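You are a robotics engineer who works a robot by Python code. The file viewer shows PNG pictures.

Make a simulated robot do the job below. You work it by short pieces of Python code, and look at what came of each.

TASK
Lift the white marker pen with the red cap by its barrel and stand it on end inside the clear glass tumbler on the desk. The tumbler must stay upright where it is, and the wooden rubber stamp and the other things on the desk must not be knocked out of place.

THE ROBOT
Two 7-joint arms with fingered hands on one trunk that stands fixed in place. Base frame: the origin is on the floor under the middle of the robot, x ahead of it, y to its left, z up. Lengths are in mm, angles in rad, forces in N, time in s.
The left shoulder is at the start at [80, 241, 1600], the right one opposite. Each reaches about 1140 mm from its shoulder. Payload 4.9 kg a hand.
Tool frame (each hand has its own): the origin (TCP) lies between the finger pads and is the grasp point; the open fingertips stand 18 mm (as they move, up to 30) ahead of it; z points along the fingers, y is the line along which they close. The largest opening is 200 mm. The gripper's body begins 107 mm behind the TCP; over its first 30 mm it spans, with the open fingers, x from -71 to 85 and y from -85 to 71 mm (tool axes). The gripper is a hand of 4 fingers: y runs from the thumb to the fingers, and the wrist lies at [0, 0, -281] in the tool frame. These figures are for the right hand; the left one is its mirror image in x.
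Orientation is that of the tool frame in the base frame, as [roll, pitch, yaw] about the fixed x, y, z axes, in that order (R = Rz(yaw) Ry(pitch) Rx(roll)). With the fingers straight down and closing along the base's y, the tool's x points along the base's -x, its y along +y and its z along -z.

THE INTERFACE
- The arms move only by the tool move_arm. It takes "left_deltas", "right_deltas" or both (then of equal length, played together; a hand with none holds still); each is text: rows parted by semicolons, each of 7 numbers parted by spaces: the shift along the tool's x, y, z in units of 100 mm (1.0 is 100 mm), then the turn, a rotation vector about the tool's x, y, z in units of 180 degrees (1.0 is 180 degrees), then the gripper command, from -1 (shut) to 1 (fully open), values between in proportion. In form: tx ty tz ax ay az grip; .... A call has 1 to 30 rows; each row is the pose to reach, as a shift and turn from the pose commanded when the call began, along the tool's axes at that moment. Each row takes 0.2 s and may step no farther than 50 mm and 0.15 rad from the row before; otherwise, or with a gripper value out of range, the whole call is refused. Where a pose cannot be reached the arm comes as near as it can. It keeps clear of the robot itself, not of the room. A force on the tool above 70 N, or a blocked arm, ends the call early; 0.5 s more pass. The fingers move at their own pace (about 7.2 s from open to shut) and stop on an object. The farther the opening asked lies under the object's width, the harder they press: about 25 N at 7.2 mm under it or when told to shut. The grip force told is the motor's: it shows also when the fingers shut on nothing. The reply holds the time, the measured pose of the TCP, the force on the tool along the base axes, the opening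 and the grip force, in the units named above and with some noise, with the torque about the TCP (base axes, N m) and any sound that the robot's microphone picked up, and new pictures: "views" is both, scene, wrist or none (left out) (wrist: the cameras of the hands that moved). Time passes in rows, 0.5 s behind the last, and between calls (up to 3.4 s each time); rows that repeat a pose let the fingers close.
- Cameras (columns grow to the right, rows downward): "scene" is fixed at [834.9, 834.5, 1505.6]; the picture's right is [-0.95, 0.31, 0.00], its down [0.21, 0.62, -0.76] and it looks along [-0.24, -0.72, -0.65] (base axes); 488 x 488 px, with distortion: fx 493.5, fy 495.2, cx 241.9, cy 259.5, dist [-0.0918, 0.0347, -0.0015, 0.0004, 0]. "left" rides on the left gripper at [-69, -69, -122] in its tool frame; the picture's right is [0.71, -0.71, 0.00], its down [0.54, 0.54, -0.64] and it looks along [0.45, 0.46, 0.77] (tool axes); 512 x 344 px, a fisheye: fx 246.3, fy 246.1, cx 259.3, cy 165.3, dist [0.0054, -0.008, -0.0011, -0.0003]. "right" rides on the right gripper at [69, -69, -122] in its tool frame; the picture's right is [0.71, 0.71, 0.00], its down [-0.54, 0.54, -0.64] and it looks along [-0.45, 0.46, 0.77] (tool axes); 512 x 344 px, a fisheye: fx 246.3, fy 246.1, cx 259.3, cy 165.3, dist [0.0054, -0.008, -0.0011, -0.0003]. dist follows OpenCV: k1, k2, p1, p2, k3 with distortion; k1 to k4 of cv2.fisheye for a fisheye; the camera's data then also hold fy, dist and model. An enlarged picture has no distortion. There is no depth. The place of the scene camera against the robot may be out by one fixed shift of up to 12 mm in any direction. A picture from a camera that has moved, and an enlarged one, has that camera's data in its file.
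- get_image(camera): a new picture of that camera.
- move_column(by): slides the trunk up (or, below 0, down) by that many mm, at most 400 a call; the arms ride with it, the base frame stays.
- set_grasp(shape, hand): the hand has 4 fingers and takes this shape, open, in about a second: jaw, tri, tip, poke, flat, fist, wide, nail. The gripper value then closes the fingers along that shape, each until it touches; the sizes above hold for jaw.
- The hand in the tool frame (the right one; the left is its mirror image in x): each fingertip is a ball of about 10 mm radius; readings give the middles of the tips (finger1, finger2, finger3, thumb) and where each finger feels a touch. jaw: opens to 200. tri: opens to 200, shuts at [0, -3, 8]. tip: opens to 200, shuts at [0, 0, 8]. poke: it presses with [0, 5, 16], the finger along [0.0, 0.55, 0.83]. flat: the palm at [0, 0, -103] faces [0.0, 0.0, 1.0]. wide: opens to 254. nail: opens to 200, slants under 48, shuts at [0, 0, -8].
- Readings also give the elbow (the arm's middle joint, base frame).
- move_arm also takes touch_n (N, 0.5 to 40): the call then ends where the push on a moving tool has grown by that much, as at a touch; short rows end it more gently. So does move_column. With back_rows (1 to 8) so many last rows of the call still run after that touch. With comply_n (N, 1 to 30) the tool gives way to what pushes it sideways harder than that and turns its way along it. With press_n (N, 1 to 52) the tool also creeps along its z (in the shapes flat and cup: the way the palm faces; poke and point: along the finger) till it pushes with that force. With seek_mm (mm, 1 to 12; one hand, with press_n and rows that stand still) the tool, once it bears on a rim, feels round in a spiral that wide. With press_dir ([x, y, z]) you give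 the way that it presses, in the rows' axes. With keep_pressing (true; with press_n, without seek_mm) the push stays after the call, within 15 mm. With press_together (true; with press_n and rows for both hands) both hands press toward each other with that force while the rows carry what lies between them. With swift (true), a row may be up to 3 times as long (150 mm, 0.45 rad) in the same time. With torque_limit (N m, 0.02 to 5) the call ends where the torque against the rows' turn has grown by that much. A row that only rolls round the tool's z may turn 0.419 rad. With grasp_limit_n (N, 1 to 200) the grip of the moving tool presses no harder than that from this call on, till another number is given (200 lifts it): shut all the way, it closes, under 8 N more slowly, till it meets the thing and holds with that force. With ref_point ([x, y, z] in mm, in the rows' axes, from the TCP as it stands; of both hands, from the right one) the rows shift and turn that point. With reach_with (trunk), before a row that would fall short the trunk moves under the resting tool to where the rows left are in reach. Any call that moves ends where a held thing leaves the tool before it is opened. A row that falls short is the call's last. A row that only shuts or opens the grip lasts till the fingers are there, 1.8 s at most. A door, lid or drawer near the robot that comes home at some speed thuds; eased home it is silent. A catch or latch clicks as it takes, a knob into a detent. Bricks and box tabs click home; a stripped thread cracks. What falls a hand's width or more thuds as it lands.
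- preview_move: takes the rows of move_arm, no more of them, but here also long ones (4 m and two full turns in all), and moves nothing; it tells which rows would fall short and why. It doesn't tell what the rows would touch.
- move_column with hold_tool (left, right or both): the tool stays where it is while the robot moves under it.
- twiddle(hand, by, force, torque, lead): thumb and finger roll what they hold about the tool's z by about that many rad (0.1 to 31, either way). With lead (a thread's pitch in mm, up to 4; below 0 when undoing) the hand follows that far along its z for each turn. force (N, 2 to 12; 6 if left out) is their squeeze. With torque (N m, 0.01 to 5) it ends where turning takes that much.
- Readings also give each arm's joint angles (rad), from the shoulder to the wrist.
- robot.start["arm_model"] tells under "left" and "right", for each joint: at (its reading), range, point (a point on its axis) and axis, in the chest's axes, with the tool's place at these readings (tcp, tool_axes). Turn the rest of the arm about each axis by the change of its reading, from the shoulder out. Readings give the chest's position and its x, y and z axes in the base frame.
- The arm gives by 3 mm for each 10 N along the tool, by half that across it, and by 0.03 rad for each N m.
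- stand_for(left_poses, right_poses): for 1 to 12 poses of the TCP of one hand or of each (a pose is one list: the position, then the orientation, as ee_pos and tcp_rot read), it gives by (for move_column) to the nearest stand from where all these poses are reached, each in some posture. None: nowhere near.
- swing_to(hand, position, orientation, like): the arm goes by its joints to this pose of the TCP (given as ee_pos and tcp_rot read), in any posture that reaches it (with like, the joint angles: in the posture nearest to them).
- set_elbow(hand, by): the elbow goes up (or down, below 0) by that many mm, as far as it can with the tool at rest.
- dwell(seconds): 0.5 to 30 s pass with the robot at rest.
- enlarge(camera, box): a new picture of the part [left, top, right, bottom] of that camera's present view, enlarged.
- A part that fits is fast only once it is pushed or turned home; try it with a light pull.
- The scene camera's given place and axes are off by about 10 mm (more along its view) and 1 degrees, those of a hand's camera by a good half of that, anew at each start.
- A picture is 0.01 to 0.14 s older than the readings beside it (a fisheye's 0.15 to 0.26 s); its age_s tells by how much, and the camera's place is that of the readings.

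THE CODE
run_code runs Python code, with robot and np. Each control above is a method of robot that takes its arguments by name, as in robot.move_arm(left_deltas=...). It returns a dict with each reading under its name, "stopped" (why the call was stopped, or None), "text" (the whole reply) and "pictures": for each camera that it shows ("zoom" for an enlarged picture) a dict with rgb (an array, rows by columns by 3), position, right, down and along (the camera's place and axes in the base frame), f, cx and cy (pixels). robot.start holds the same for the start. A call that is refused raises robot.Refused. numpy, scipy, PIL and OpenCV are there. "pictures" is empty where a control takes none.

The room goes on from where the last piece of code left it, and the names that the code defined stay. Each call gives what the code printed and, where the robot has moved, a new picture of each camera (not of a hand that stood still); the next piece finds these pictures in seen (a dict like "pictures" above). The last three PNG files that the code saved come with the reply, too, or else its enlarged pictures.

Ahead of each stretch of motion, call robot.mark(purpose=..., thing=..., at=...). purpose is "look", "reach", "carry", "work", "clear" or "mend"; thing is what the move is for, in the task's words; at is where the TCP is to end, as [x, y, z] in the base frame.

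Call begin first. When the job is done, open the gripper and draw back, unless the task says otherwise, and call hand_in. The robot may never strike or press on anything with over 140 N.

Request:
begin()

```text
The code runs in /workdir/runs/start0.
time: 0.0
left_ee_pos: [379.9, 322.3, 1139.0]
left_tcp_rot: [-3.139, -0.002, -3.141]
left_ft_force: [-0.6, -0.8, -0.7]
left_wrist_torque: [0.0, 0.04, -0.02]
left_width: 200.0
left_grasp_force: 0.0
left_shape: jaw
left_fingertips: [[-109.7, 0.2, 7.7], [-0.2, 109.7, 7.5], [110.5, -0.1, 8.4], [-0.3, -110.2, 8.1]]
left_joint angles: [-1.389, -0.775, 1.232, 2.489, 0.817, -2.011, 2.274]
left_elbow: [63.3, 544.9, 1272.3]
right_ee_pos: [575.7, -115.8, 1018.0]
right_tcp_rot: [-3.139, -0.002, 3.141]
right_ft_force: [-0.6, 1.0, -0.7]
right_wrist_torque: [0.01, 0.01, 0.0]
right_width: 200.0
right_grasp_force: 0.1
right_shape: jaw
right_fingertips: [[109.2, -0.2, 7.7], [0.5, 109.5, 8.0], [-108.4, 0.0, 8.3], [0.2, -110.1, 7.7]]
right_joint angles: [-0.187, 0.168, -0.068, 1.834, 0.012, -2.0, -1.312]
right_elbow: [194.7, -219.7, 1164.0]
trunk travel left (down, up): [-618.0, 222.0]
chest position: [3.9, 2.8, 1599.6]
chest axes: [[1.0, 0.0004, -0.0026], [-0.0004, 1.0, -0.0014], [0.0026, 0.0014, 1.0]]
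at 0 s; pictures: scene, right, left
```

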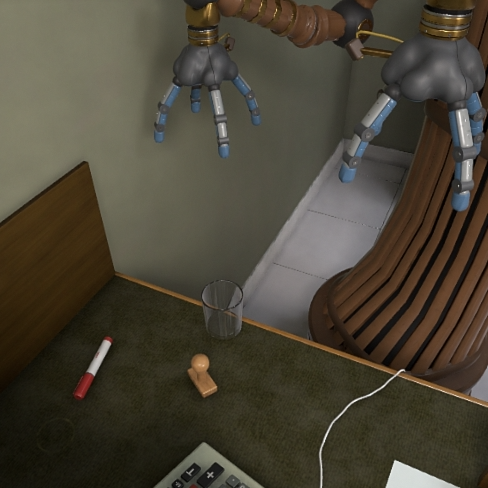

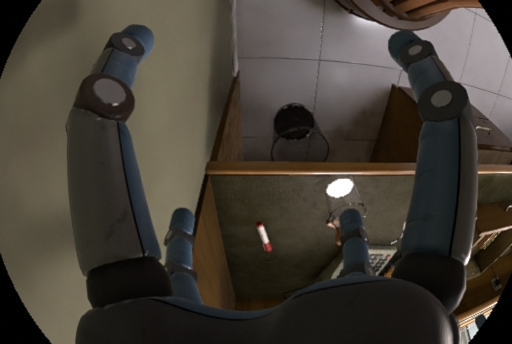

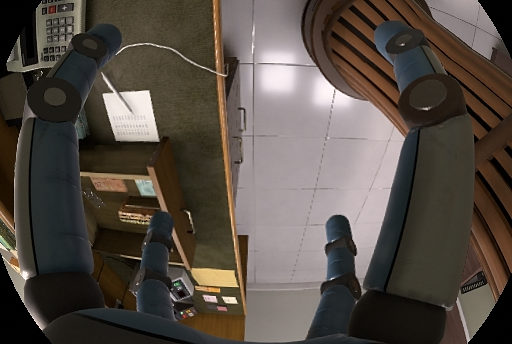

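```python
import cv2, json
from PIL import Image
S=robot.start
print(S.keys())
for k,v in S['pictures'].items():
    print(k,{a:(np.round(b,4).tolist() if not isinstance(b,str) else b) for a,b in v.items() if a!='rgb'})
print(S['arm_model'])
z1=robot.enlarge(camera='scene',box=[50,320,140,410])
z2=robot.enlarge(camera='scene',box=[165,265,285,405])
for i,z in enumerate([z1,z2]):
    p=z['pictures']['zoom']
    print(p['rgb'].shape,{a:(np.round(b,4).tolist() if not isinstance(b,str) else b) for a,b in p.items() if a!='rgb'})
    Image.fromarray(p['rgb']).save(f'z{i}.png')
Image.fromarray(S['pictures']['right']['rgb']).resize((1536,1032),Image.LANCZOS).save('r.png')
```

```text
dict_keys(['stopped', 'text', 'time', 'left_ee_pos', 'left_tcp_rot', 'left_ft_force', 'left_wrist_torque', 'left_width', 'left_grasp_force', 'left_shape', 'left_fingertips', 'left_joint angles', 'left_elbow', 'right_ee_pos', 'right_tcp_rot', 'right_ft_force', 'right_wrist_torque', 'right_width', 'right_grasp_force', 'right_shape', 'right_fingertips', 'right_joint angles', 'right_elbow', 'trunk travel left (down, up)', 'chest position', 'chest axes', 'pictures', 'arm_model'])
scene {'position': [834.9, 834.5, 1505.6], 'right': [-0.9492, 0.3148, 0.0], 'down': [0.206, 0.6212, -0.7561], 'along': [-0.238, -0.7176, -0.6545], 'f': 493.5, 'cx': 241.9, 'cy': 259.5, 'fy': 495.2, 'dist': [-0.0918, 0.0347, -0.0015, 0.0004, 0.0], 'model': 'radial', 'age_s': 0.106}
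right {'position': [507.0, -184.1, 1141.3], 'right': [-0.7073, 0.7069, 0.0007], 'down': [0.5426, 0.5423, 0.6414], 'along': [0.453, 0.4541, -0.7672], 'f': 246.3, 'cx': 259.3, 'cy': 165.3, 'fy': 246.1, 'dist': [0.0054, -0.008, -0.0011, -0.0003], 'model': 'fisheye', 'age_s': 0.221}
left {'position': [449.3, 252.4, 1262.6], 'right': [-0.706, -0.7082, 0.0016], 'down': [-0.5414, 0.5411, 0.6436], 'along': [-0.4566, 0.4535, -0.7654], 'f': 246.3, 'cx': 259.3, 'cy': 165.3, 'fy': 246.1, 'dist': [0.0054, -0.008, -0.0011, -0.0003], 'model': 'fisheye', 'age_s': 0.2}
{'left': {'at': [-1.38876, -0.77475, 1.23185, 2.48884, 0.81612, -2.01044, 2.27399], 'range': [[-1.8675, 1.8675], [-1.15192, 2.16421], [-2.56563, 2.56563], [0.03491, 2.56563], [-2.86234, 2.86234], [-2.00713, 2.00713], [-3.00197, 3.00197]], 'point': [[75.6, 238.6, 111.0], [75.8, 238.7, 0.7], [59.1, 331.2, -95.1], [60.2, 544.2, -328.1], [180.1, 482.2, -297.2], [373.4, 317.9, -177.2], [373.7, 318.0, -247.2]], 'axis': [[-0.0026, -0.0014, 1.0], [-0.9835, -0.181, -0.0028], [0.1248, -0.689, 0.714], [-0.2032, -0.7221, -0.6613], [-0.6889, 0.5854, -0.4275], [-0.6461, -0.7633, -0.004], [-0.0041, -0.0018, 1.0]], 'slides': [False, False, False, False, False, False, False], 'tcp': [374.6, 318.4, -457.9], 'tool_axes': [[-1.0, -0.0007, -0.0041], [-0.0007, 1.0, 0.0018], [0.0041, 0.0018, -1.0]]}, 'right': {'at': [-0.18605, 0.16773, -0.06754, 1.83382, 0.01239, -1.99962, -1.31319], 'range': [[-1.8675, 1.8675], [-1.15192, 2.16421], [-2.56563, 2.56563], [0.03491, 2.56563], [-2.86234, 2.86234], [-2.00713, 2.00713], [-3.00197, 3.00197]], 'point': [[75.6, -243.3, 110.3], [75.8, -243.2, 0.0], [98.2, -238.8, -132.2], [189.9, -218.5, -433.7], [322.7, -184.0, -415.8], [569.1, -119.1, -297.9], [569.4, -118.9, -367.9]], 'axis': [[0.0026, 0.0014, -1.0], [0.185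, -0.9827, -0.0009], [0.1666, 0.0322, -0.9855], [0.25, -0.9682, 0.0106], [0.8777, 0.2312, 0.4199], [0.255, -0.9669, -0.0007], [0.0042, 0.0018, -1.0]], 'slides': [False, False, False, False, False, False, False], 'tcp': [570.2, -118.6, -578.7], 'tool_axes': [[-1.0, -0.0003, -0.0042], [-0.0003, 1.0, 0.0018], [0.0042, 0.0018, -1.0]]}}
(488, 488, 3) {'position': [834.9, 834.5, 1505.6], 'right': [-0.9492, 0.3148, 0.0], 'down': [0.206, 0.6212, -0.7561], 'along': [-0.238, -0.7176, -0.6545], 'f': 2565.9, 'cx': 1020.7, 'cy': -313.1, 'age_s': 0.106}
(488, 488, 3) {'position': [834.9, 834.5, 1505.6], 'right': [-0.9492, 0.3148, 0.0], 'down': [0.206, 0.6212, -0.7561], 'along': [-0.238, -0.7176, -0.6545], 'f': 1705.8, 'cx': 303.1, 'cy': -19.1, 'age_s': 0.106}
at 0 s; pictures: z0.png, z1.png, r.png
```

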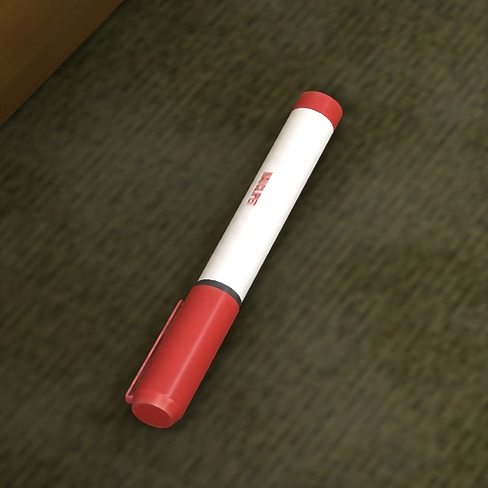

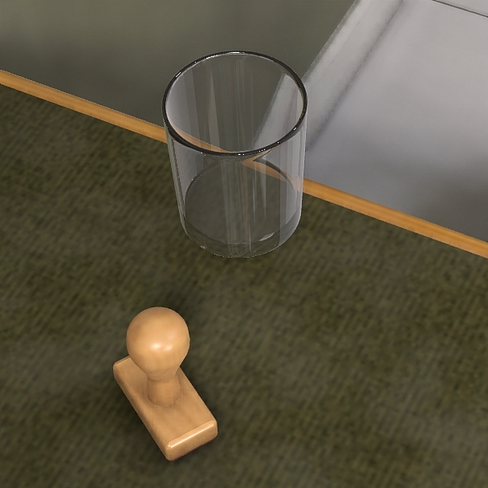

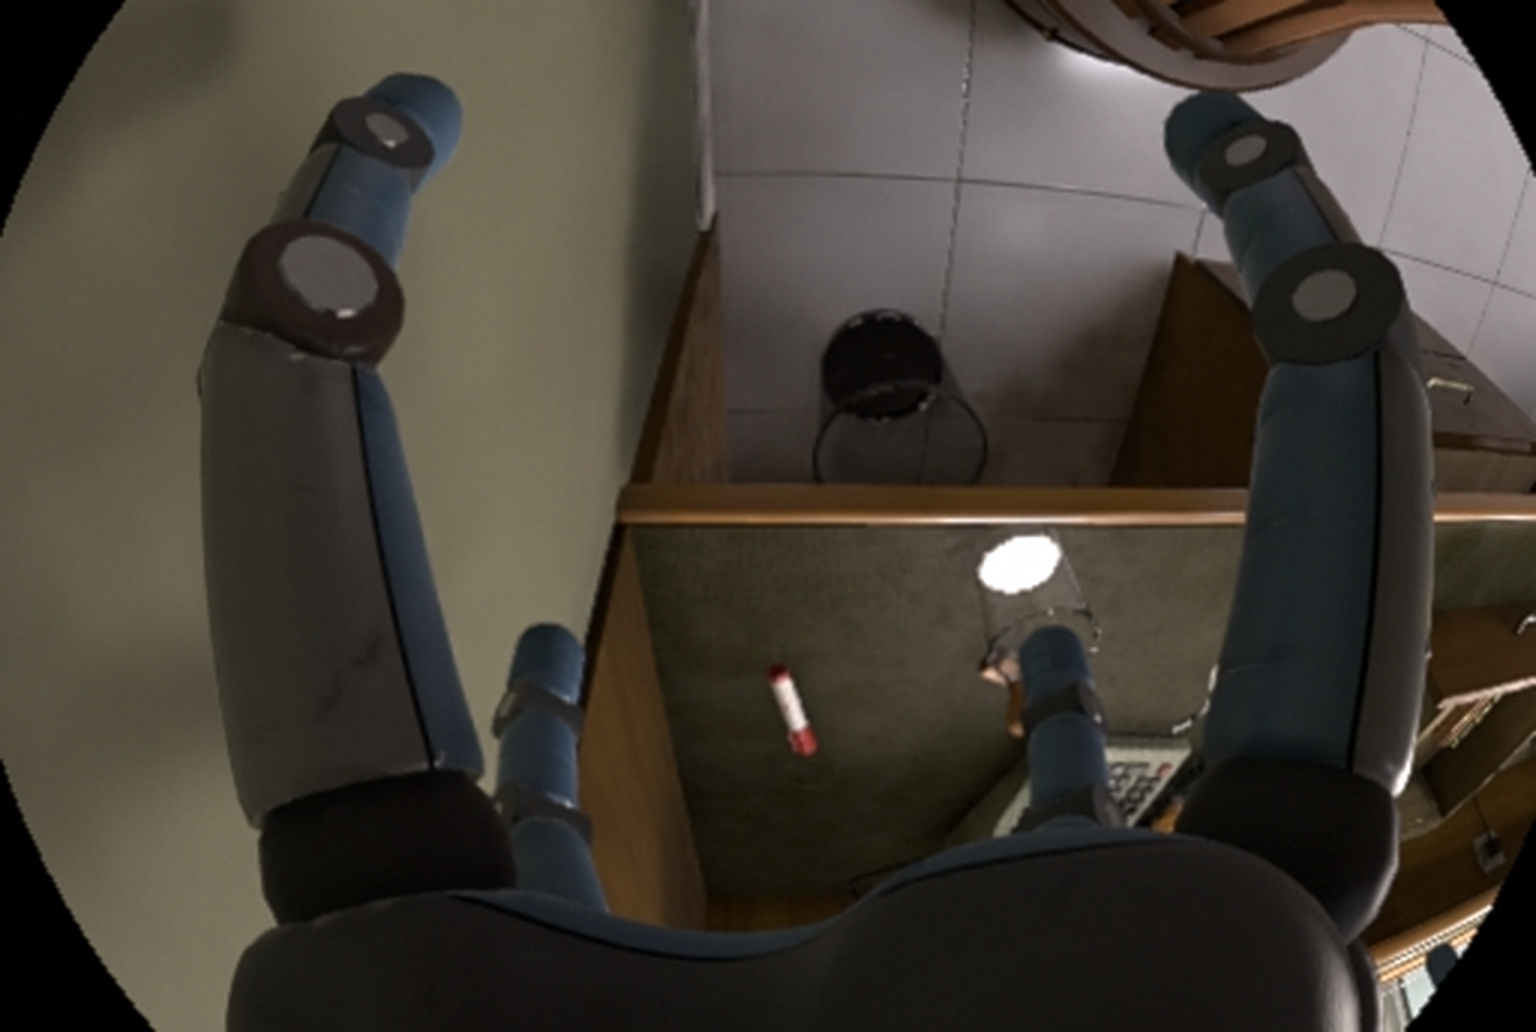

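```python
Z={'s_pen':z1['pictures']['zoom'],'s_cup':z2['pictures']['zoom']}
def zoom(name,cam,box):
    p=robot.enlarge(camera=cam,box=box)['pictures']['zoom']
    Z[name]=p
    Image.fromarray(p['rgb']).save(name+'.png')
    print(name,p['rgb'].shape,{a:(np.round(b,4).tolist() if not isinstance(b,str) else b) for a,b in p.items() if a!='rgb'})
    return p
zoom('r_pen','right',[234,212,294,262]);
zoom('r_cup','right',[305,165,385,245]);
zoom('s_left','scene',[0,140,260,400]);
```

```text
r_pen (512, 512, 3) {'position': [507.0, -184.1, 1141.3], 'right': [-0.7073, 0.7069, 0.0007], 'down': [0.5426, 0.5423, 0.6414], 'along': [0.453, 0.4541, -0.7672], 'f': 1910.0, 'cx': 216.8, 'cy': -326.1, 'age_s': 0.221}
r_cup (512, 512, 3) {'position': [507.0, -184.1, 1141.3], 'right': [-0.7073, 0.7069, 0.0007], 'down': [0.5426, 0.5423, 0.6414], 'along': [0.453, 0.4541, -0.7672], 'f': 1298.2, 'cx': -244.1, 'cy': 17.1, 'age_s': 0.221}
s_left (488, 488, 3) {'position': [834.9, 834.5, 1505.6], 'right': [-0.9492, 0.3148, 0.0], 'down': [0.206, 0.6212, -0.7561], 'along': [-0.238, -0.7176, -0.6545], 'f': 901.0, 'cx': 454.7, 'cy': 223.4, 'age_s': 0.106}
at 0 s; pictures: r_pen.png, r_cup.png, s_left.png
```

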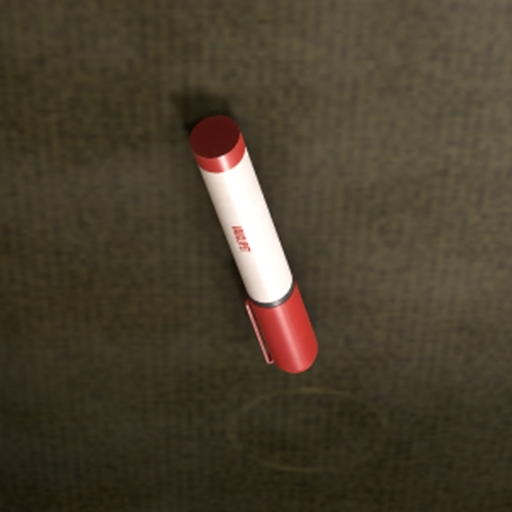

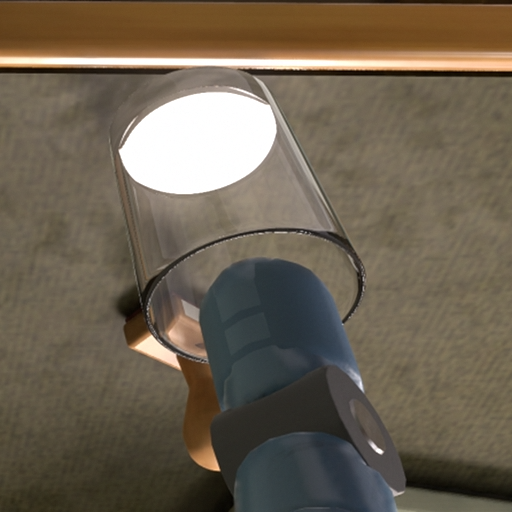

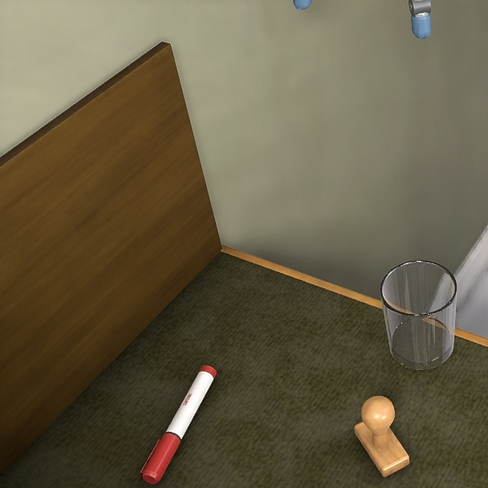

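```python
from scipy.spatial.transform import Rotation as Rot
from scipy.optimize import least_squares
def axes(p): return np.array([p['right'],p['down'],p['along']],float).T
def ray(p,u,v):
    fx=p['f'];fy=p.get('fy',fx)
    if 'dist' in p and p.get('model'):
        K=np.array([[fx,0,p['cx']],[0,fy,p['cy']],[0,0,1.]])
        pt=np.array([[[u,v]]],float)
        if p['model']=='fisheye': x,y=cv2.fisheye.undistortPoints(pt,K,np.array(p['dist']))[0,0]
        else: x,y=cv2.undistortPoints(pt,K,np.array(p['dist']))[0,0]
    else: x=(u-p['cx'])/fx;y=(v-p['cy'])/fy
    d=axes(p)@np.array([x,y,1.]);return np.array(p['position'],float),d/np.linalg.norm(d)
def proj(p,X):
    X=np.atleast_2d(np.array(X,float));c=(X-np.array(p['position']))@axes(p)
    fx=p['f'];fy=p.get('fy',fx)
    K=np.array([[fx,0,p['cx']],[0,fy,p['cy']],[0,0,1.]])
    if 'dist' in p and p.get('model'):
        if p['model']=='fisheye': return cv2.fisheye.projectPoints(c[None],np.zeros(3),np.zeros(3),K,np.array(p['dist']))[0][0]
        return cv2.projectPoints(c,np.zeros(3),np.zeros(3),K,np.array(p['dist']))[0][:,0]
    return np.c_[fx*c[:,0]/c[:,2]+p['cx'],fy*c[:,1]/c[:,2]+p['cy']]
def tri(*rs):
    A=np.zeros((3,3));b=np.zeros(3)
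    for o,d in rs:
        M=np.eye(3)-np.outer(d,d);A+=M;b+=M@o
    X=np.linalg.solve(A,b)
    return X,[round(float(np.linalg.norm(np.cross(X-o,d))),1) for o,d in rs]
def onz(r,z):
    o,d=r;return o+d*(z-o[2])/d[2]
np.set_printoptions(precision=3,suppress=True)
print('tail',tri(ray(Z['s_pen'],320,107),ray(Z['r_pen'],215,136)))
print('cap',tri(ray(Z['s_pen'],152,413),ray(Z['r_pen'],297,354)))
print('ring',tri(ray(Z['s_pen'],219,294),ray(Z['r_pen'],269,286)))
print('rim',tri(ray(Z['s_cup'],235,103),ray(Z['r_cup'],254,296)))
print('bottom in',tri(ray(Z['s_cup'],241,205),ray(Z['r_cup'],198,143)))
P0=S['pictures']
print('corner',tri(ray(Z['s_left'],222,249),ray(P0['right'],630/3-.33,520/3-.33)))
# finger tips check in the scene camera
for h in ['right','left']:
    R=Rot.from_euler('xyz',S[h+'_tcp_rot']).as_matrix()
    T=np.array(S[h+'_ee_pos'])+np.array(S[h+'_fingertips'])@R.T
    print(h,T,proj(P0['scene'],T))
zoom('s_rh','scene',[140,40,280,180]);zoom('s_lh','scene',[320,90,488,258]);
```

```text
tail (array([878.489, 174.863, 765.534]), [10.2, 10.2])
cap (array([947.817, 288.612, 766.016]), [8.8, 8.8])
ring (array([922.625, 247.924, 767.073]), [8.5, 8.5])
rim (array([654.399, 203.394, 849.967]), [9.6, 9.6])
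bottom in (array([654.671, 206.418, 770.886]), [8.8, 8.8])
corner (array([838.826, -18.373, 756.893]), [13.2, 13.2])
right [[ 466.485 -115.955 1010.519]
 [ 575.248   -6.321 1009.717]
 [ 684.083 -115.886 1009.483]
 [ 575.42  -225.919 1010.586]] [[264.568 128.004]
 [232.847 159.284]
 [168.534 143.188]
 [204.53  114.585]]
left [[ 489.584  322.545 1131.08 ]
 [ 380.019  431.98  1131.215]
 [ 269.384  322.113 1130.821]
 [ 380.25   212.08  1131.185]] [[359.5   184.383]
 [471.944 213.42 ]
 [484.147 161.279]
 [385.574 138.746]]
s_rh (488, 488, 3) {'position': [834.9, 834.5, 1505.6], 'right': [-0.9492, 0.3148, 0.0], 'down': [0.206, 0.6212, -0.7561], 'along': [-0.238, -0.7176, -0.6545], 'f': 1678.3, 'cx': 354.9, 'cy': 757.9, 'age_s': 0.106}
s_lh (488, 488, 3) {'position': [834.9, 834.5, 1505.6], 'right': [-0.9492, 0.3148, 0.0], 'down': [0.206, 0.6212, -0.7561], 'along': [-0.238, -0.7176, -0.6545], 'f': 1375.4, 'cx': -218.1, 'cy': 487.7, 'age_s': 0.106}
at 0 s; pictures: s_rh.png, s_lh.png
```

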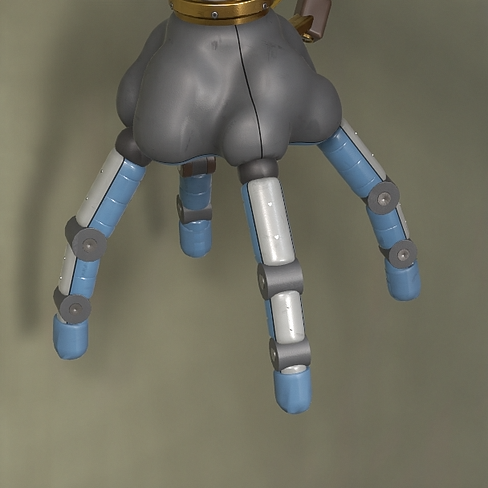

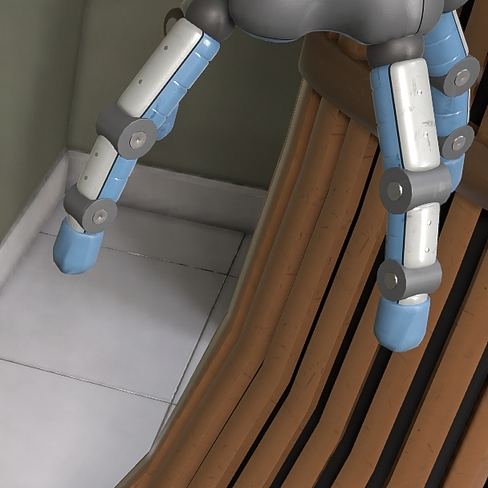

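```python
def Rof(r,h): return Rot.from_euler('xyz',r[h+'_tcp_rot']).as_matrix()
def tips(r,h): return np.array(r[h+'_ee_pos'])+np.array(r[h+'_fingertips'])@Rof(r,h).T
for h in ['right','left']:
    T=tips(S,h);uv=proj(P0[h],T);print(h,uv)
    ims=[]
    for i,(u,v) in enumerate(uv):
        u=int(u);v=int(v)
        p=robot.enlarge(camera=h,box=[u-30,max(v-30,0),u+30,max(v-30,0)+60])['pictures']['zoom'];Z[f'{h}_tip{i}']=p
        im=p['rgb'].copy()
        # silhouette of ball
        o=np.array(p['position']);d=T[i]-o;D=np.linalg.norm(d);d/=D
        a=np.cross(d,[0,0,1]);a/=np.linalg.norm(a);b=np.cross(d,a)
        th=np.linspace(0,2*np.pi,60)
        C=T[i]+10*(np.outer(np.cos(th),a)+np.outer(np.sin(th),b))
        for q in proj(p,C): cv2.circle(im,(int(q[0]),int(q[1])),1,(255,255,0),-1)
        ims.append(im)
    Image.fromarray(np.vstack([np.hstack(ims[:2]),np.hstack(ims[2:])])).save(h+'_tips.png')
Image.fromarray(P0['left']['rgb']).resize((1536,1032),Image.LANCZOS).save('l.png')
```

```text
right [[394.977  43.557]
 [343.929 218.945]
 [174.736 218.47 ]
 [121.362  42.755]]
left [[122.153  45.457]
 [173.92  219.785]
 [343.278 219.819]
 [394.74   44.157]]
at 0 s; pictures: right_tips.png, left_tips.png, l.png
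```

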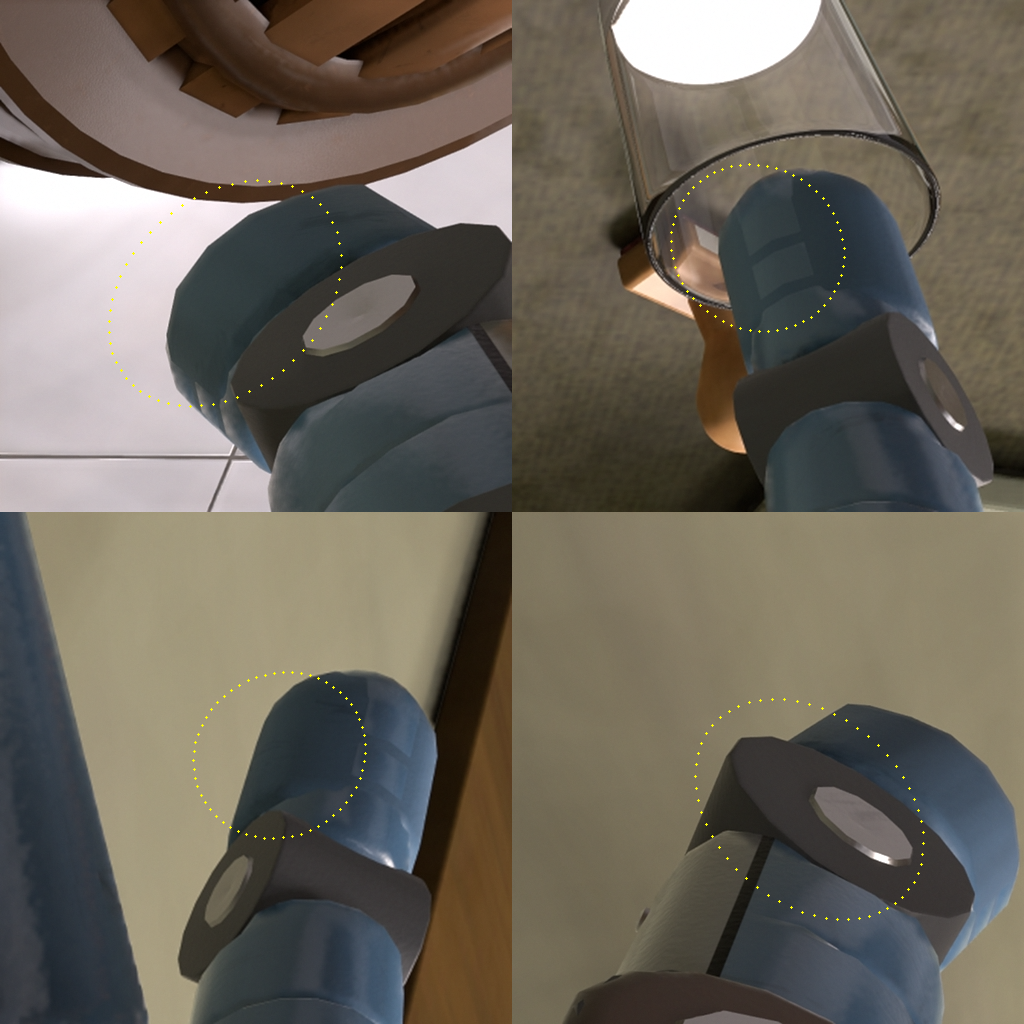

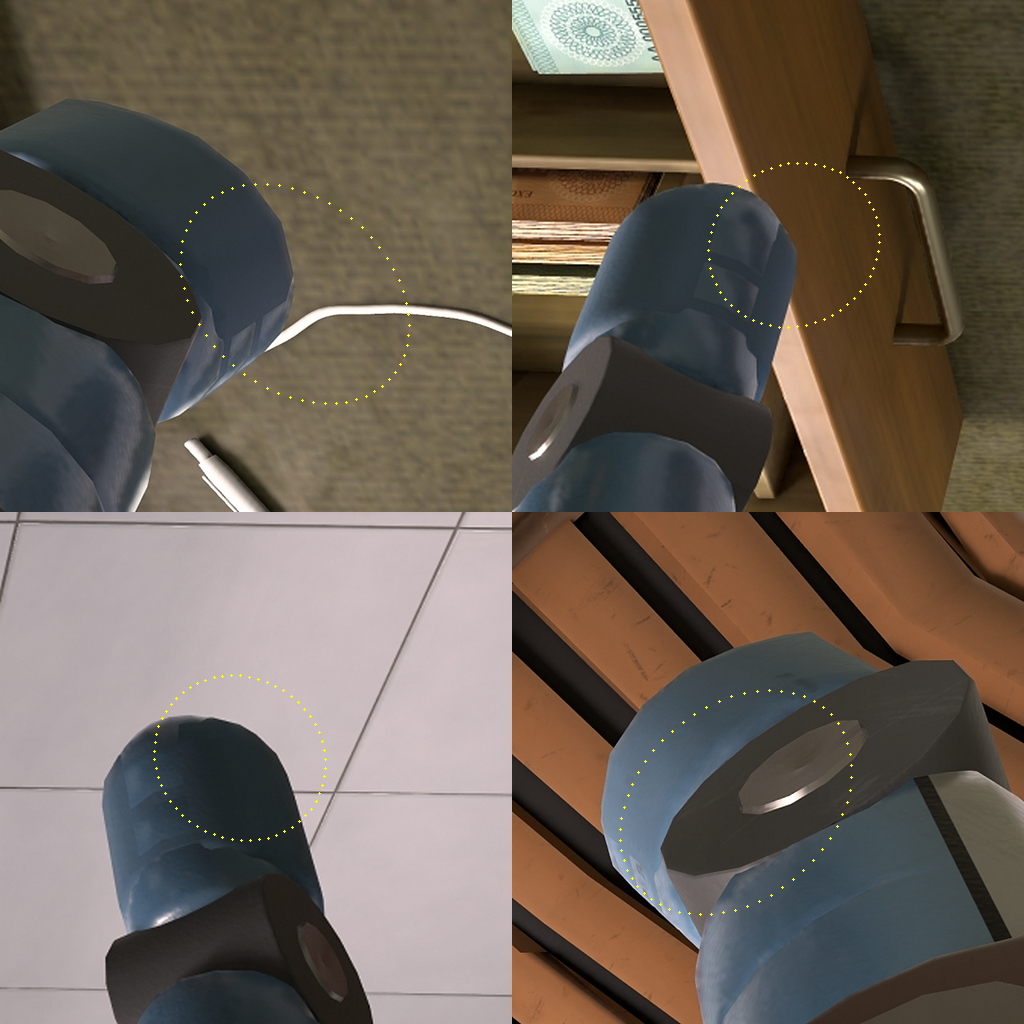

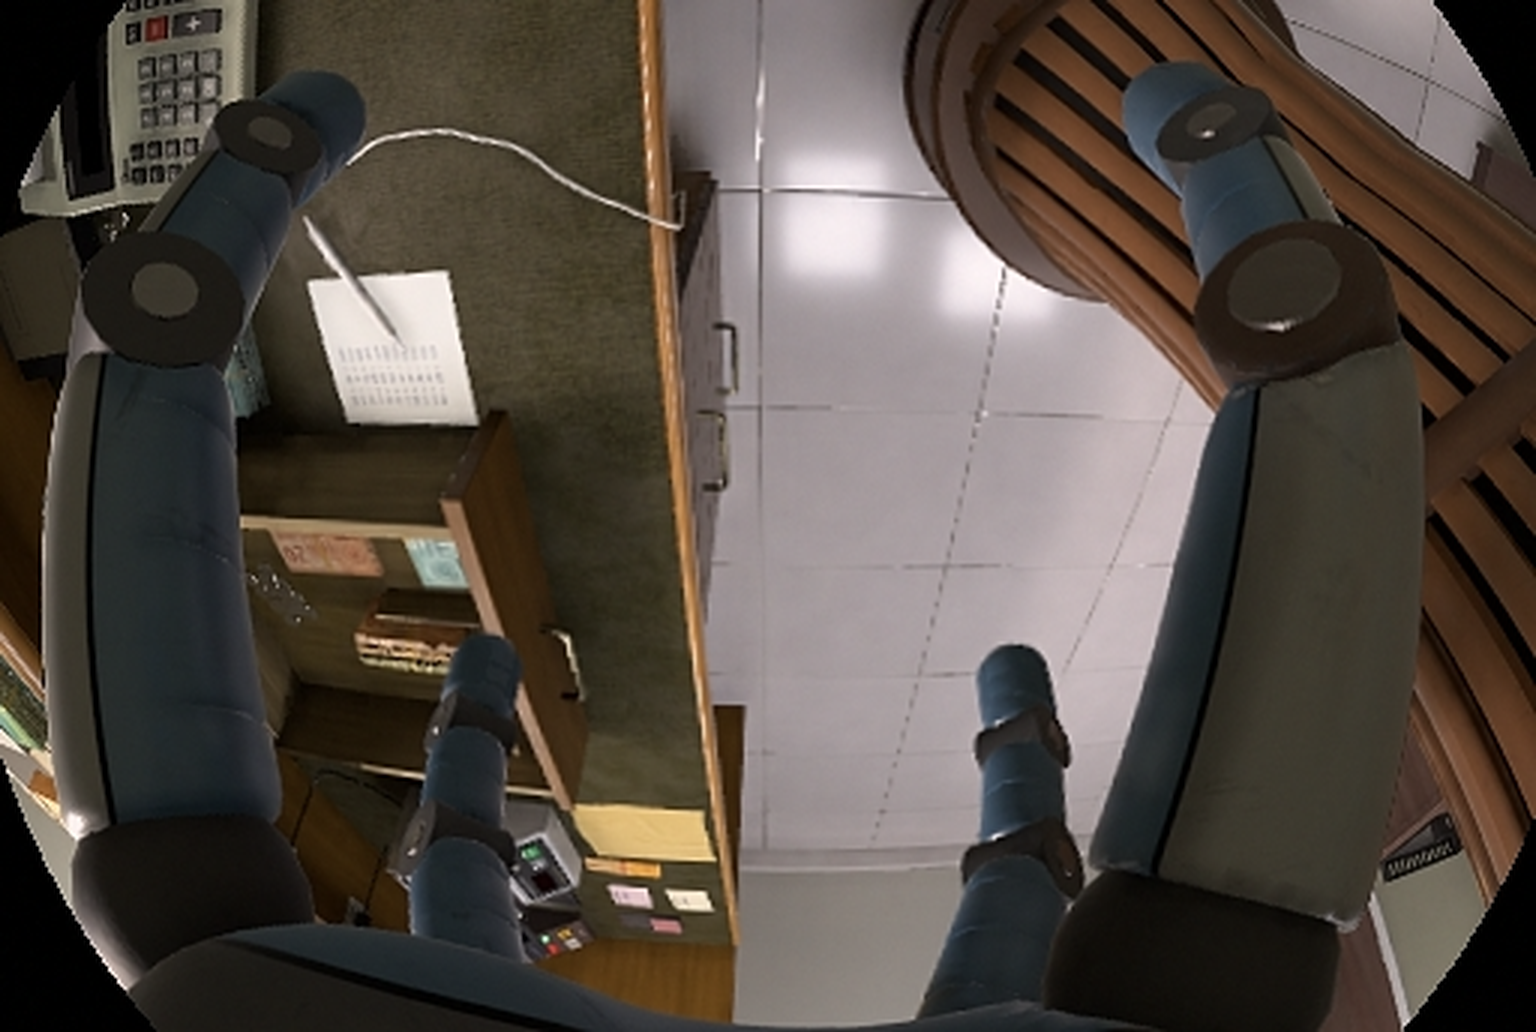

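```python
zoom('s_cup2','scene',[185,272,261,348]);
zoom('s_arm','scene',[150,0,410,200]);
def big(name,k=2):
    im=Image.fromarray(Z[name]['rgb']);im.resize((im.width*k,im.height*k),Image.LANCZOS).save(name+'.png')
big('s_cup2');big('s_arm');big('r_cup')
```

```text
s_cup2 (488, 488, 3) {'position': [834.9, 834.5, 1505.6], 'right': [-0.9492, 0.3148, 0.0], 'down': [0.206, 0.6212, -0.7561], 'along': [-0.238, -0.7176, -0.6545], 'f': 3153.7, 'cx': 365.3, 'cy': -79.0, 'age_s': 0.106}
s_arm (488, 488, 3) {'position': [834.9, 834.5, 1505.6], 'right': [-0.9492, 0.3148, 0.0], 'down': [0.206, 0.6212, -0.7561], 'along': [-0.238, -0.7176, -0.6545], 'f': 900.2, 'cx': 171.9, 'cy': 492.2, 'age_s': 0.106}
at 0 s; pictures: s_cup2.png, s_arm.png, r_cup.png
```

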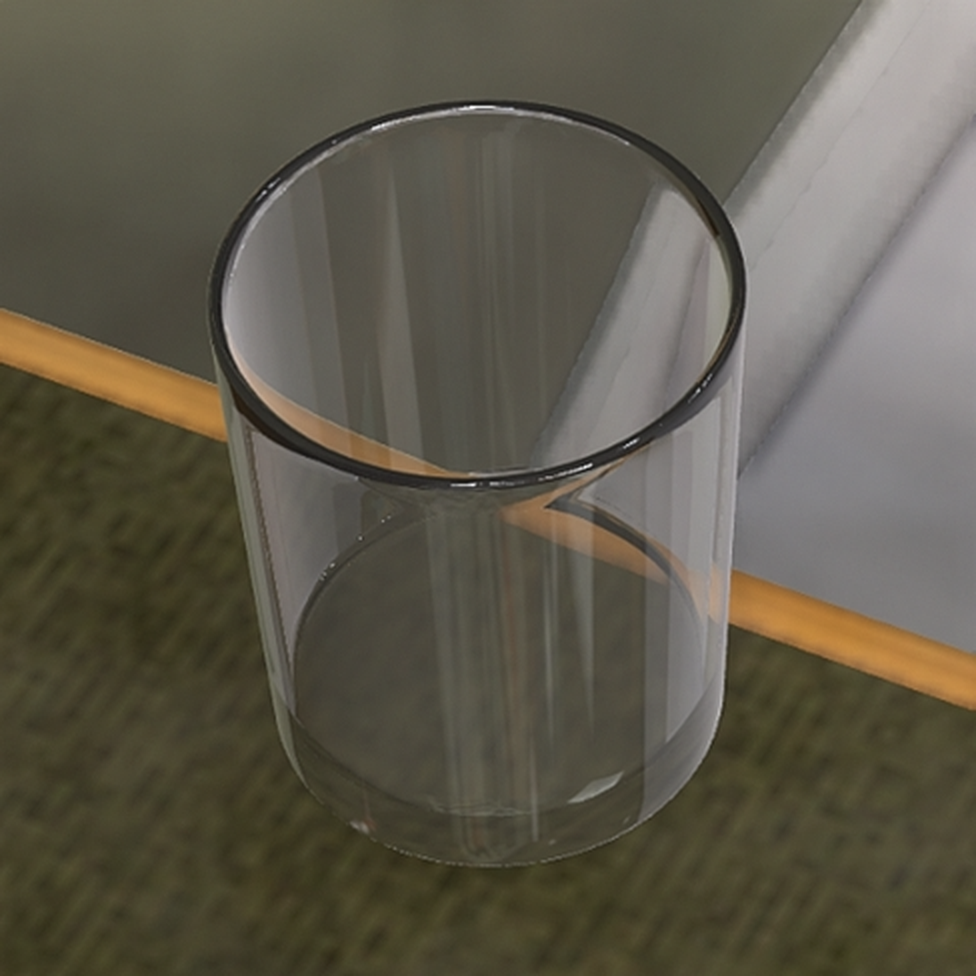

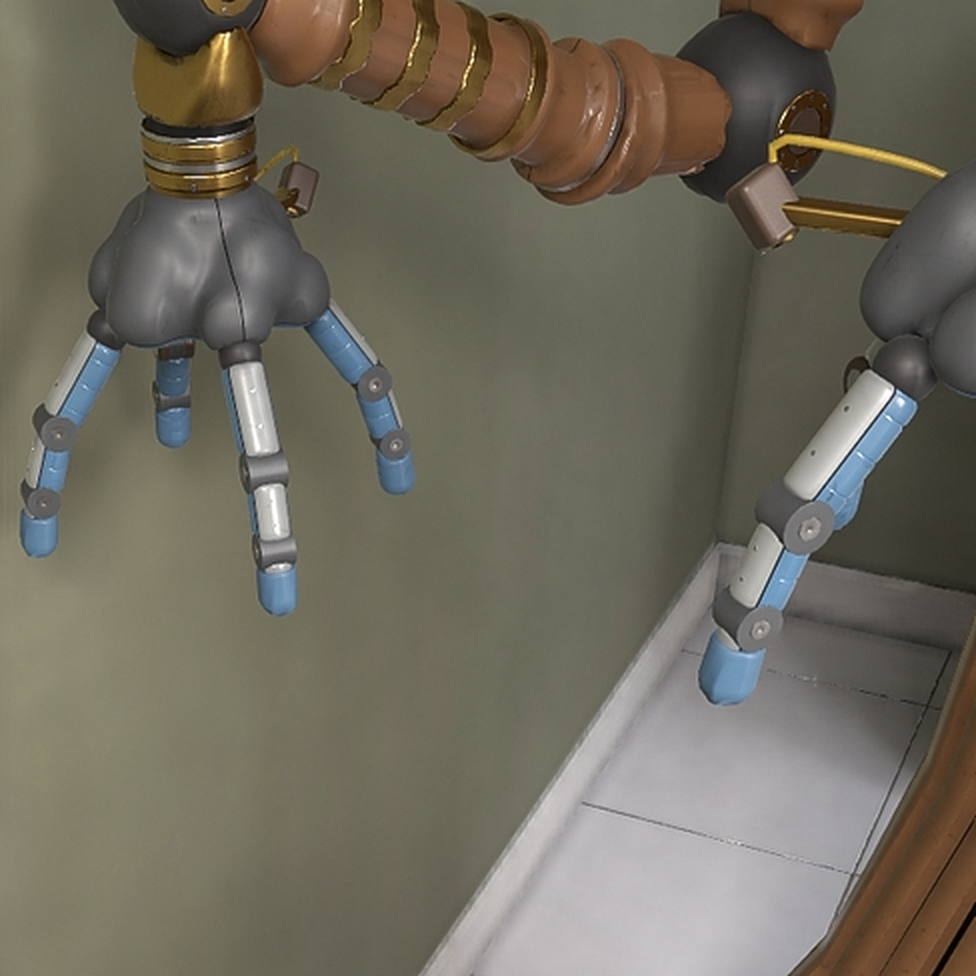

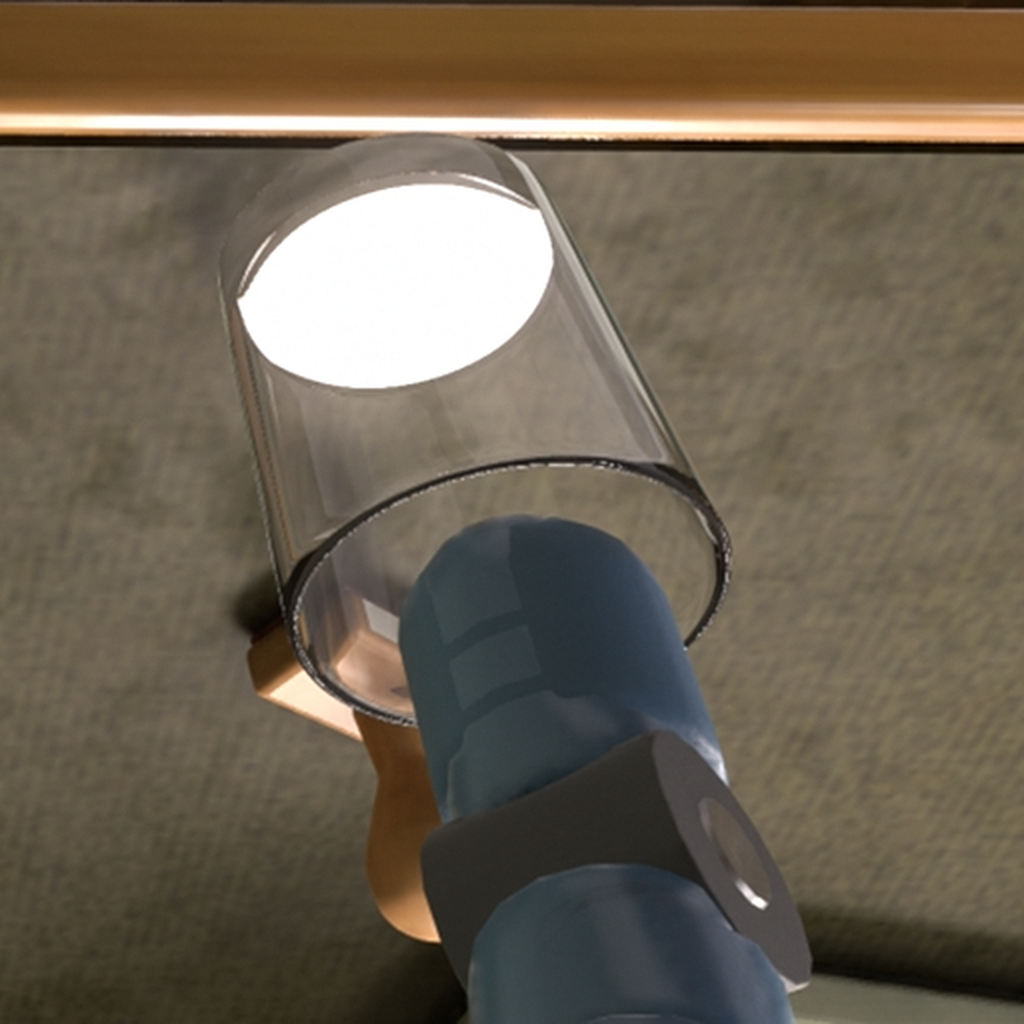

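```python
def corr(p,c):
    # c: shift (camera axes, mm), rotvec (camera axes)
    A=axes(p);q=dict(p)
    q['position']=np.array(p['position'])+A@c[:3]
    B=A@Rot.from_rotvec(c[3:6]).as_matrix()
    q['right'],q['down'],q['along']=B.T
    return q
TR=tips(S,'right');TL=tips(S,'left')
h2=lambda L:[((u+.5)/2-.5,(v+.5)/2-.5) for u,v in L]
known=[('s','s_rh',TR[0],(403,285),2),('s','s_rh',TR[1],(293,395),2),('s','s_rh',TR[2],(70,343),2),('s','s_rh',TR[3],(195,243),2),
('s','s_lh',TL[0],(75,253),3),('s','s_lh',TL[1],(401,328),3),
('r','right_tip0',TR[0],(288,305),12),('r','right_tip1',TR[1],(301,254),8),('r','right_tip2',TR[2],(347,243),8),('r','right_tip3',TR[3],(388,305),12)]
ptsobs={'tail':[('s','s_pen',(321,107),2),('r','r_pen',(215,136),1.5)],'cap':[('s','s_pen',(152,413),1.5),('r','r_pen',(297,355),3)]}
circ=[('s','s_cup2','rim',h2([(485,103),(380,122),(270,186),(215,300),(245,405),(350,467),(470,483),(600,460),(700,388),(739,290),(715,212),(620,133)])),
('r','r_cup','rim',h2([(560,462),(450,478),(350,526),(292,610),(320,680),(400,720),(700,630),(726,565),(700,500),(620,465)])),
('s','s_cup2','flo',h2([(294,670),(325,575),(385,523),(600,520),(670,570),(704,630),(490,814),(580,803)])),
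('r','r_cup','flo',h2([(238,302),(270,358),(370,388),(480,355),(553,258),(540,210),(430,183),(320,212)])),
('s','s_cup2','base',h2([(500,866),(400,850),(330,812),(600,845),(680,793)])),
('r','r_cup','base',h2([(420,133),(340,147),(270,185),(490,143)]))]
def unpack(x): return dict(s=x[0:6],r=x[6:12],tail=np.r_[x[12:14],x[16]+9.3],cap=np.r_[x[14:16],x[16]+10.3],zd=x[16],cup=x[17:19],rim=x[19:21],flo=x[21:23],base=np.r_[x[16]+.5,x[23]])
def res(x):
    m=unpack(x);r=[]
    r+=list(m['s'][:3]/10)+list(m['s'][3:]/.015)+list(m['r'][:3]/5)+list(m['r'][3:]/.008)
    for c,n,X,uv,s in known: r+=list((proj(corr(Z[n],m[c]),X)[0]-uv)/s)
    for k,L in ptsobs.items():
        for c,n,uv,s in L: r+=list((proj(corr(Z[n],m[c]),m[k])[0]-uv)/s)
    for c,n,k,L in circ:
        p=corr(Z[n],m[c])
        for uv in L: r.append((np.linalg.norm(onz(ray(p,*uv),m[k][0])[:2]-m['cup'])-m[k][1])/(.6 if k=='rim' else 1.5))
    return np.array(r)
x0=np.r_[np.zeros(12),878,175,948,289,757,654,203,850,37,770,32,34]
sol=least_squares(res,x0,x_scale='jac');M=unpack(sol.x)
print(M,sol.cost,len(sol.fun));print(np.sqrt(np.diag(np.linalg.inv(sol.jac.T@sol.jac))));print(sol.fun[:40])
print('len',np.linalg.norm(M['cap']-M['tail']),np.degrees(np.arctan2(*(M['cap']-M['tail'])[1::-1])))
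sl=corr(Z['s_left'],M['s']);r0=corr(P0['right'],M['r']);s0=corr(P0['scene'],M['s'])
zd=M['zd']
print('panel base',[onz(ray(sl,*uv),zd) for uv in [(221,251),(110,363),(0,475)]])
print('panel base r',[onz(ray(r0,u/3-.33,v/3-.33),zd) for u,v in [(633,528),(708,895)]])
print('edge',[onz(ray(s0,*uv),zd) for uv in [(116,272),(300,337),(487,402)]])
b=onz(ray(sl,222,246),zd)
print('panel top',tri(ray(sl,170,43),(b,np.array([0,0,1.]))))
print('wall/floor',[onz(ray(r0,u/3,v/3),0) for u,v in [(712,20),(715,210)]],[onz(ray(corr(Z['s_arm'],M['s']),u/2,v/2),0) for u,v in [(718,590),(480,970)]])
sc=corr(Z['s_cup'],M['s'])
print('stamp',tri(ray(sc,158,338),ray(corr(Z['r_cup'],M['r']),218,432)))
print('calc corner',onz(ray(s0,204,443),zd+20))
```

```text
{'s': array([16.061,  1.665,  0.583, -0.012, -0.001,  0.018]), 'r': array([-7.571, -0.665, -1.263, -0.002,  0.   , -0.007]), 'tail': array([877.057, 176.515, 760.229]), 'cap': array([947.478, 290.278, 761.229]), 'zd': np.float64(750.9287830949044), 'cup': array([653.529, 211.944]), 'rim': array([842.496,  38.751]), 'flo': array([762.521,  31.505]), 'base': array([751.429,  33.401])} 15.921690665275927 87
[4.133 2.598 3.446 0.003 0.004 0.003 1.015 0.92  0.811 0.004 0.004 0.004
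 1.725 1.475 2.181 1.734 1.731 1.194 1.23  1.133 0.168 1.493 0.388 0.865]
[ 1.606  0.166  0.058 -0.77  -0.078  1.189 -1.514 -0.133 -0.253 -0.22
  0.009 -0.874 -0.67   0.163 -0.379  0.057  0.854  0.013  0.316 -0.328
  1.156 -0.093  0.181 -0.38   0.027  0.869 -0.301 -0.284 -0.505 -0.547
 -0.243  0.314  0.282 -0.336 -0.079  0.448  0.132  0.227 -0.419 -0.406]
len 133.79869487371604 58.24173075344463
panel base [array([839.489, -16.118, 750.929]), array([977.856, 121.392, 750.929]), array([1086.101,  230.204,  750.929])]
panel base r [array([839.428, -11.454, 750.929]), array([1387.438,  537.573,  750.929])]
edge [array([835.551, -23.518, 750.929]), array([520.865, 287.44 , 750.929]), array([270.851, 536.719, 750.929])]
panel top (array([ 837.319,  -24.777, 1034.933]), [0.3, 0.3])
wall/floor [array([ 624.305, -217.659,    0.   ]), array([842.769,  -3.081,   0.   ])] [array([ -618.752, -1495.392,     0.   ]), array([ 116.756, -739.009,    0.   ])]
stamp (array([729.813, 326.241, 811.931]), [0.2, 0.2])
calc corner [760.93  450.473 770.929]
at 0 s; pictures: none, as the robot has not moved
```

```python
sa=corr(Z['s_arm'],M['s'])
def onplane(r,n,c):
    o,d=r;n=np.array(n,float);return o+d*(c-o@n)/(d@n)
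RL=Rof(S,'left');pL=np.array(S['left_ee_pos'])
J=[(onplane(ray(sa,u/2,v/2),[0,1,0],y)-pL)@RL for u,v,y in [(905,365,322),(810,528,335),(760,630,334),(729,678,322)]]
print(np.array(J),[np.linalg.norm((J[i+1]-J[i])[[0,2]]) for i in range(3)])
c2=corr(Z['s_cup2'],M['s']);rc=corr(Z['r_cup'],M['r'])
n=np.array([1,1,0])/2**.5;cup=np.r_[M['cup'],0]
for uv in [(0,310),(210,383),(735,571),(975,655),(0,362),(225,441),(730,622),(975,708)]:
    print('s',uv,(onz(ray(c2,uv[0]/2,uv[1]/2),zd)-cup)@n)
for uv in [(100,145),(900,152),(100,100),(900,105)]:
    print('r',uv,(onz(ray(rc,uv[0]/2,uv[1]/2),zd)-cup)@n)
# marker widths
sp=corr(Z['s_pen'],M['s']);ax=(M['cap']-M['tail']);ax/=np.linalg.norm(ax)
def dline(r,p,a):
    o,d=r;m=np.cross(d,a);m/=np.linalg.norm(m);return (o-p)@m
for a,b in [((291,111),(333,132)),((200,278),(243,299)),((139,385),(184,412))]:
    print('dia',dline(ray(sp,*a),M['tail'],ax),dline(ray(sp,*b),M['tail'],ax))
def frame(heading,pitch):
    # tool z at given heading, pitched below horizontal by pitch; tool x on the lower side
    h=np.radians(heading);p=np.radians(pitch)
    z=np.array([np.cos(h)*np.cos(p),np.sin(h)*np.cos(p),-np.sin(p)]);y=np.array([-np.sin(h),np.cos(h),0]);return np.c_[np.cross(y,z),y,z]
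Rg=frame(58.2+180,98);print(Rg)
eul=lambda R:Rot.from_matrix(R).as_euler('xyz').tolist()
pg=M['tail']+ax*28-Rg[:,2]*8+[0,0,2]
Rp=frame(25,10);pp=np.array([636,196,870.])
print(robot.stand_for(left_poses=[pg.tolist()+eul(Rg),pp.tolist()+eul(Rp),(pp+[0,0,120]).tolist()+eul(Rp)])['text'])
```

```text
[[ -58.196   -0.612 -107.179]
 [ -94.508   12.494  -58.024]
 [-107.957   11.587  -18.73 ]
 [-110.576   -0.344    8.409]] [np.float64(61.11311278096312), np.float64(41.53134877980003), np.float64(27.265094544575888)]
s (0, 310) -39.86216661837337
s (210, 383) -40.23597380165357
s (735, 571) -40.07969699948309
s (975, 655) -40.37723203037451
s (0, 362) -29.573722650697523
s (225, 441) -29.955736798370484
s (730, 622) -30.083536198644335
s (975, 708) -30.478358899974726
r (100, 145) -28.596430852644
r (900, 152) -28.150232168067433
r (100, 100) -40.799082727100256
r (900, 105) -40.903632400499475
dia 8.89082672859945 -8.188415098470086
dia 8.036259058511797 -8.350721737855121
dia 8.313786584154087 -9.002282394914385
[[ 0.522  0.85   0.073]
 [ 0.842 -0.527  0.118]
 [ 0.139  0.    -0.99 ]]
by: -500.0
at 0 s; pictures: scene
```

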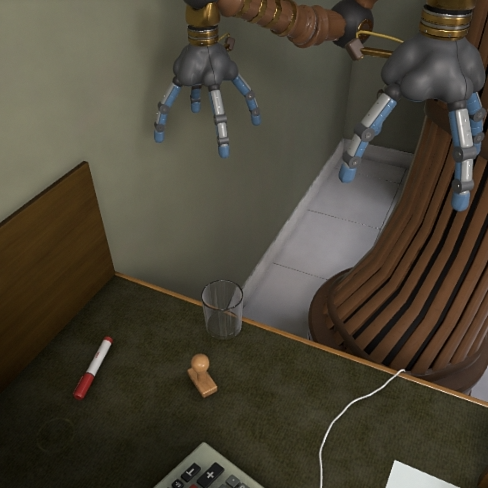

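```python
D45=Rot.from_euler('z',-45,degrees=True).as_matrix()   # puts the tool diagonal (1,1,0) on the frame's x
Rg=frame(58.2+180,90)@D45
print(Rg@np.array([1,1,0])/2**.5, eul(Rg))
pg=M['tail']+ax*28+[0,0,10]
for nm,p,R in [('pick',pg,Rg)]+[(f'place{h}',np.array([640,212,z]),frame(h,0)@D45) for h in (-40,-20,0,20) for z in (880.,990.)]:
    print(nm,p,robot.stand_for(left_poses=[p.tolist()+eul(R)])['text'])
AM=S['arm_model']['left']
def fk(q,chest):
    R=np.eye(3);t=np.zeros(3);pts=[]
    for i in range(7):
        a=np.array(AM['axis'][i]);p=np.array(AM['point'][i])
        pts.append(R@p+t+chest)
        Ri=Rot.from_rotvec(a/np.linalg.norm(a)*(q[i]-AM['at'][i])).as_matrix()
        t=R@(p-Ri@p)+t;R=R@Ri
    return R@np.array(AM['tcp'])+t+chest,R@np.array(AM['tool_axes']).T,np.array(pts)
rng=np.array(AM['range'])
def ik(p,R,q0,chest):
    def f(q):
        a,B,_=fk(q,chest);return np.r_[(a-p),300*Rot.from_matrix(B@R.T).as_rotvec(),2*(q-q0)]
    s=least_squares(f,np.clip(q0,rng[:,0]+1e-3,rng[:,1]-1e-3),bounds=rng.T);return s.x,np.linalg.norm(s.fun[:6])
for by in (-300,-350,-400):
    ch=np.array(S['chest position'])+[0,0,by]
    q,e=ik(pg,Rg,np.array(AM['at']),ch);print(by,q,e,fk(q,ch)[2][3])
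    for h in (-40,-20,0):
        q2,e=ik(np.array([640,212,880.]),frame(h,0)@D45,q,ch);print('   ',h,q2,e,fk(q2,ch)[2][3])
```

```text
[ 0.527  0.85  -0.   ] [3.141592653589793, 0.0, 1.801179788058148]
pick [891.794 200.322 770.438] by: -500.0
place-40 [640. 212. 880.] by: -200.0
place-40 [640. 212. 990.] by: -100.0
place-20 [640. 212. 880.] by: -100.0
place-20 [640. 212. 990.] by: 0.0
place0 [640. 212. 880.] by: -100.0
place0 [640. 212. 990.] by: 0.0
place20 [640. 212. 880.] by: -200.0
place20 [640. 212. 990.] by: 0.0
-300 [-1.867 -0.623  1.571  1.816  0.607 -1.225  0.675] 253.0886611354027 [196.541 479.572 937.847]
    -40 [-1.63   0.314  2.288  1.912  1.313 -1.413  0.917] 0.022929392808801942 [105.354 128.285 866.476]
    -20 [-1.774  0.55   2.438  2.048  1.205 -1.105  0.831] 0.025399835153593658 [ 65.339  34.219 902.182]
    0 [-1.867  0.726  2.429  2.086  1.204 -0.67   0.679] 0.03390106323711521 [ 26.609 -27.26  944.476]
-350 [-0.102  0.998  0.151  0.695 -0.126 -1.689  0.235] 0.14452288400891578 [ 476.863  207.558 1043.221]
    -40 [ 0.216 -0.167  0.171  2.02   1.448 -1.096  1.111] 0.037038805546482874 [ 46.346 241.683 802.466]
    -20 [ 0.276 -0.333 -0.042  2.161  1.19  -0.637  1.232] 0.036884044964477884 [-21.705 211.258 813.894]
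    0 [ 0.629 -0.467 -0.491  2.2    0.629 -0.309  1.534] 0.05890687403163576 [-44.112 126.93  834.155]
-400 [-1.867 -0.856  1.571  1.914  0.843 -1.224  0.795] 264.1554248334127 [218.801 552.866 908.049]
    -40 [-1.087 -0.506  1.124  2.117  1.611 -0.603  1.298] 0.03373992101207495 [ 20.303 437.347 800.566]
    -20 [-0.739 -0.444  0.699  2.264  0.759 -0.368  1.922] 0.09420285004963351 [-21.95  371.725 782.726]
    0 [-1.867  0.74   2.319  2.305  0.859 -0.706  1.03 ] 0.029985740914351872 [ 27.567 -35.328 850.573]
at 0 s; pictures: scene
```

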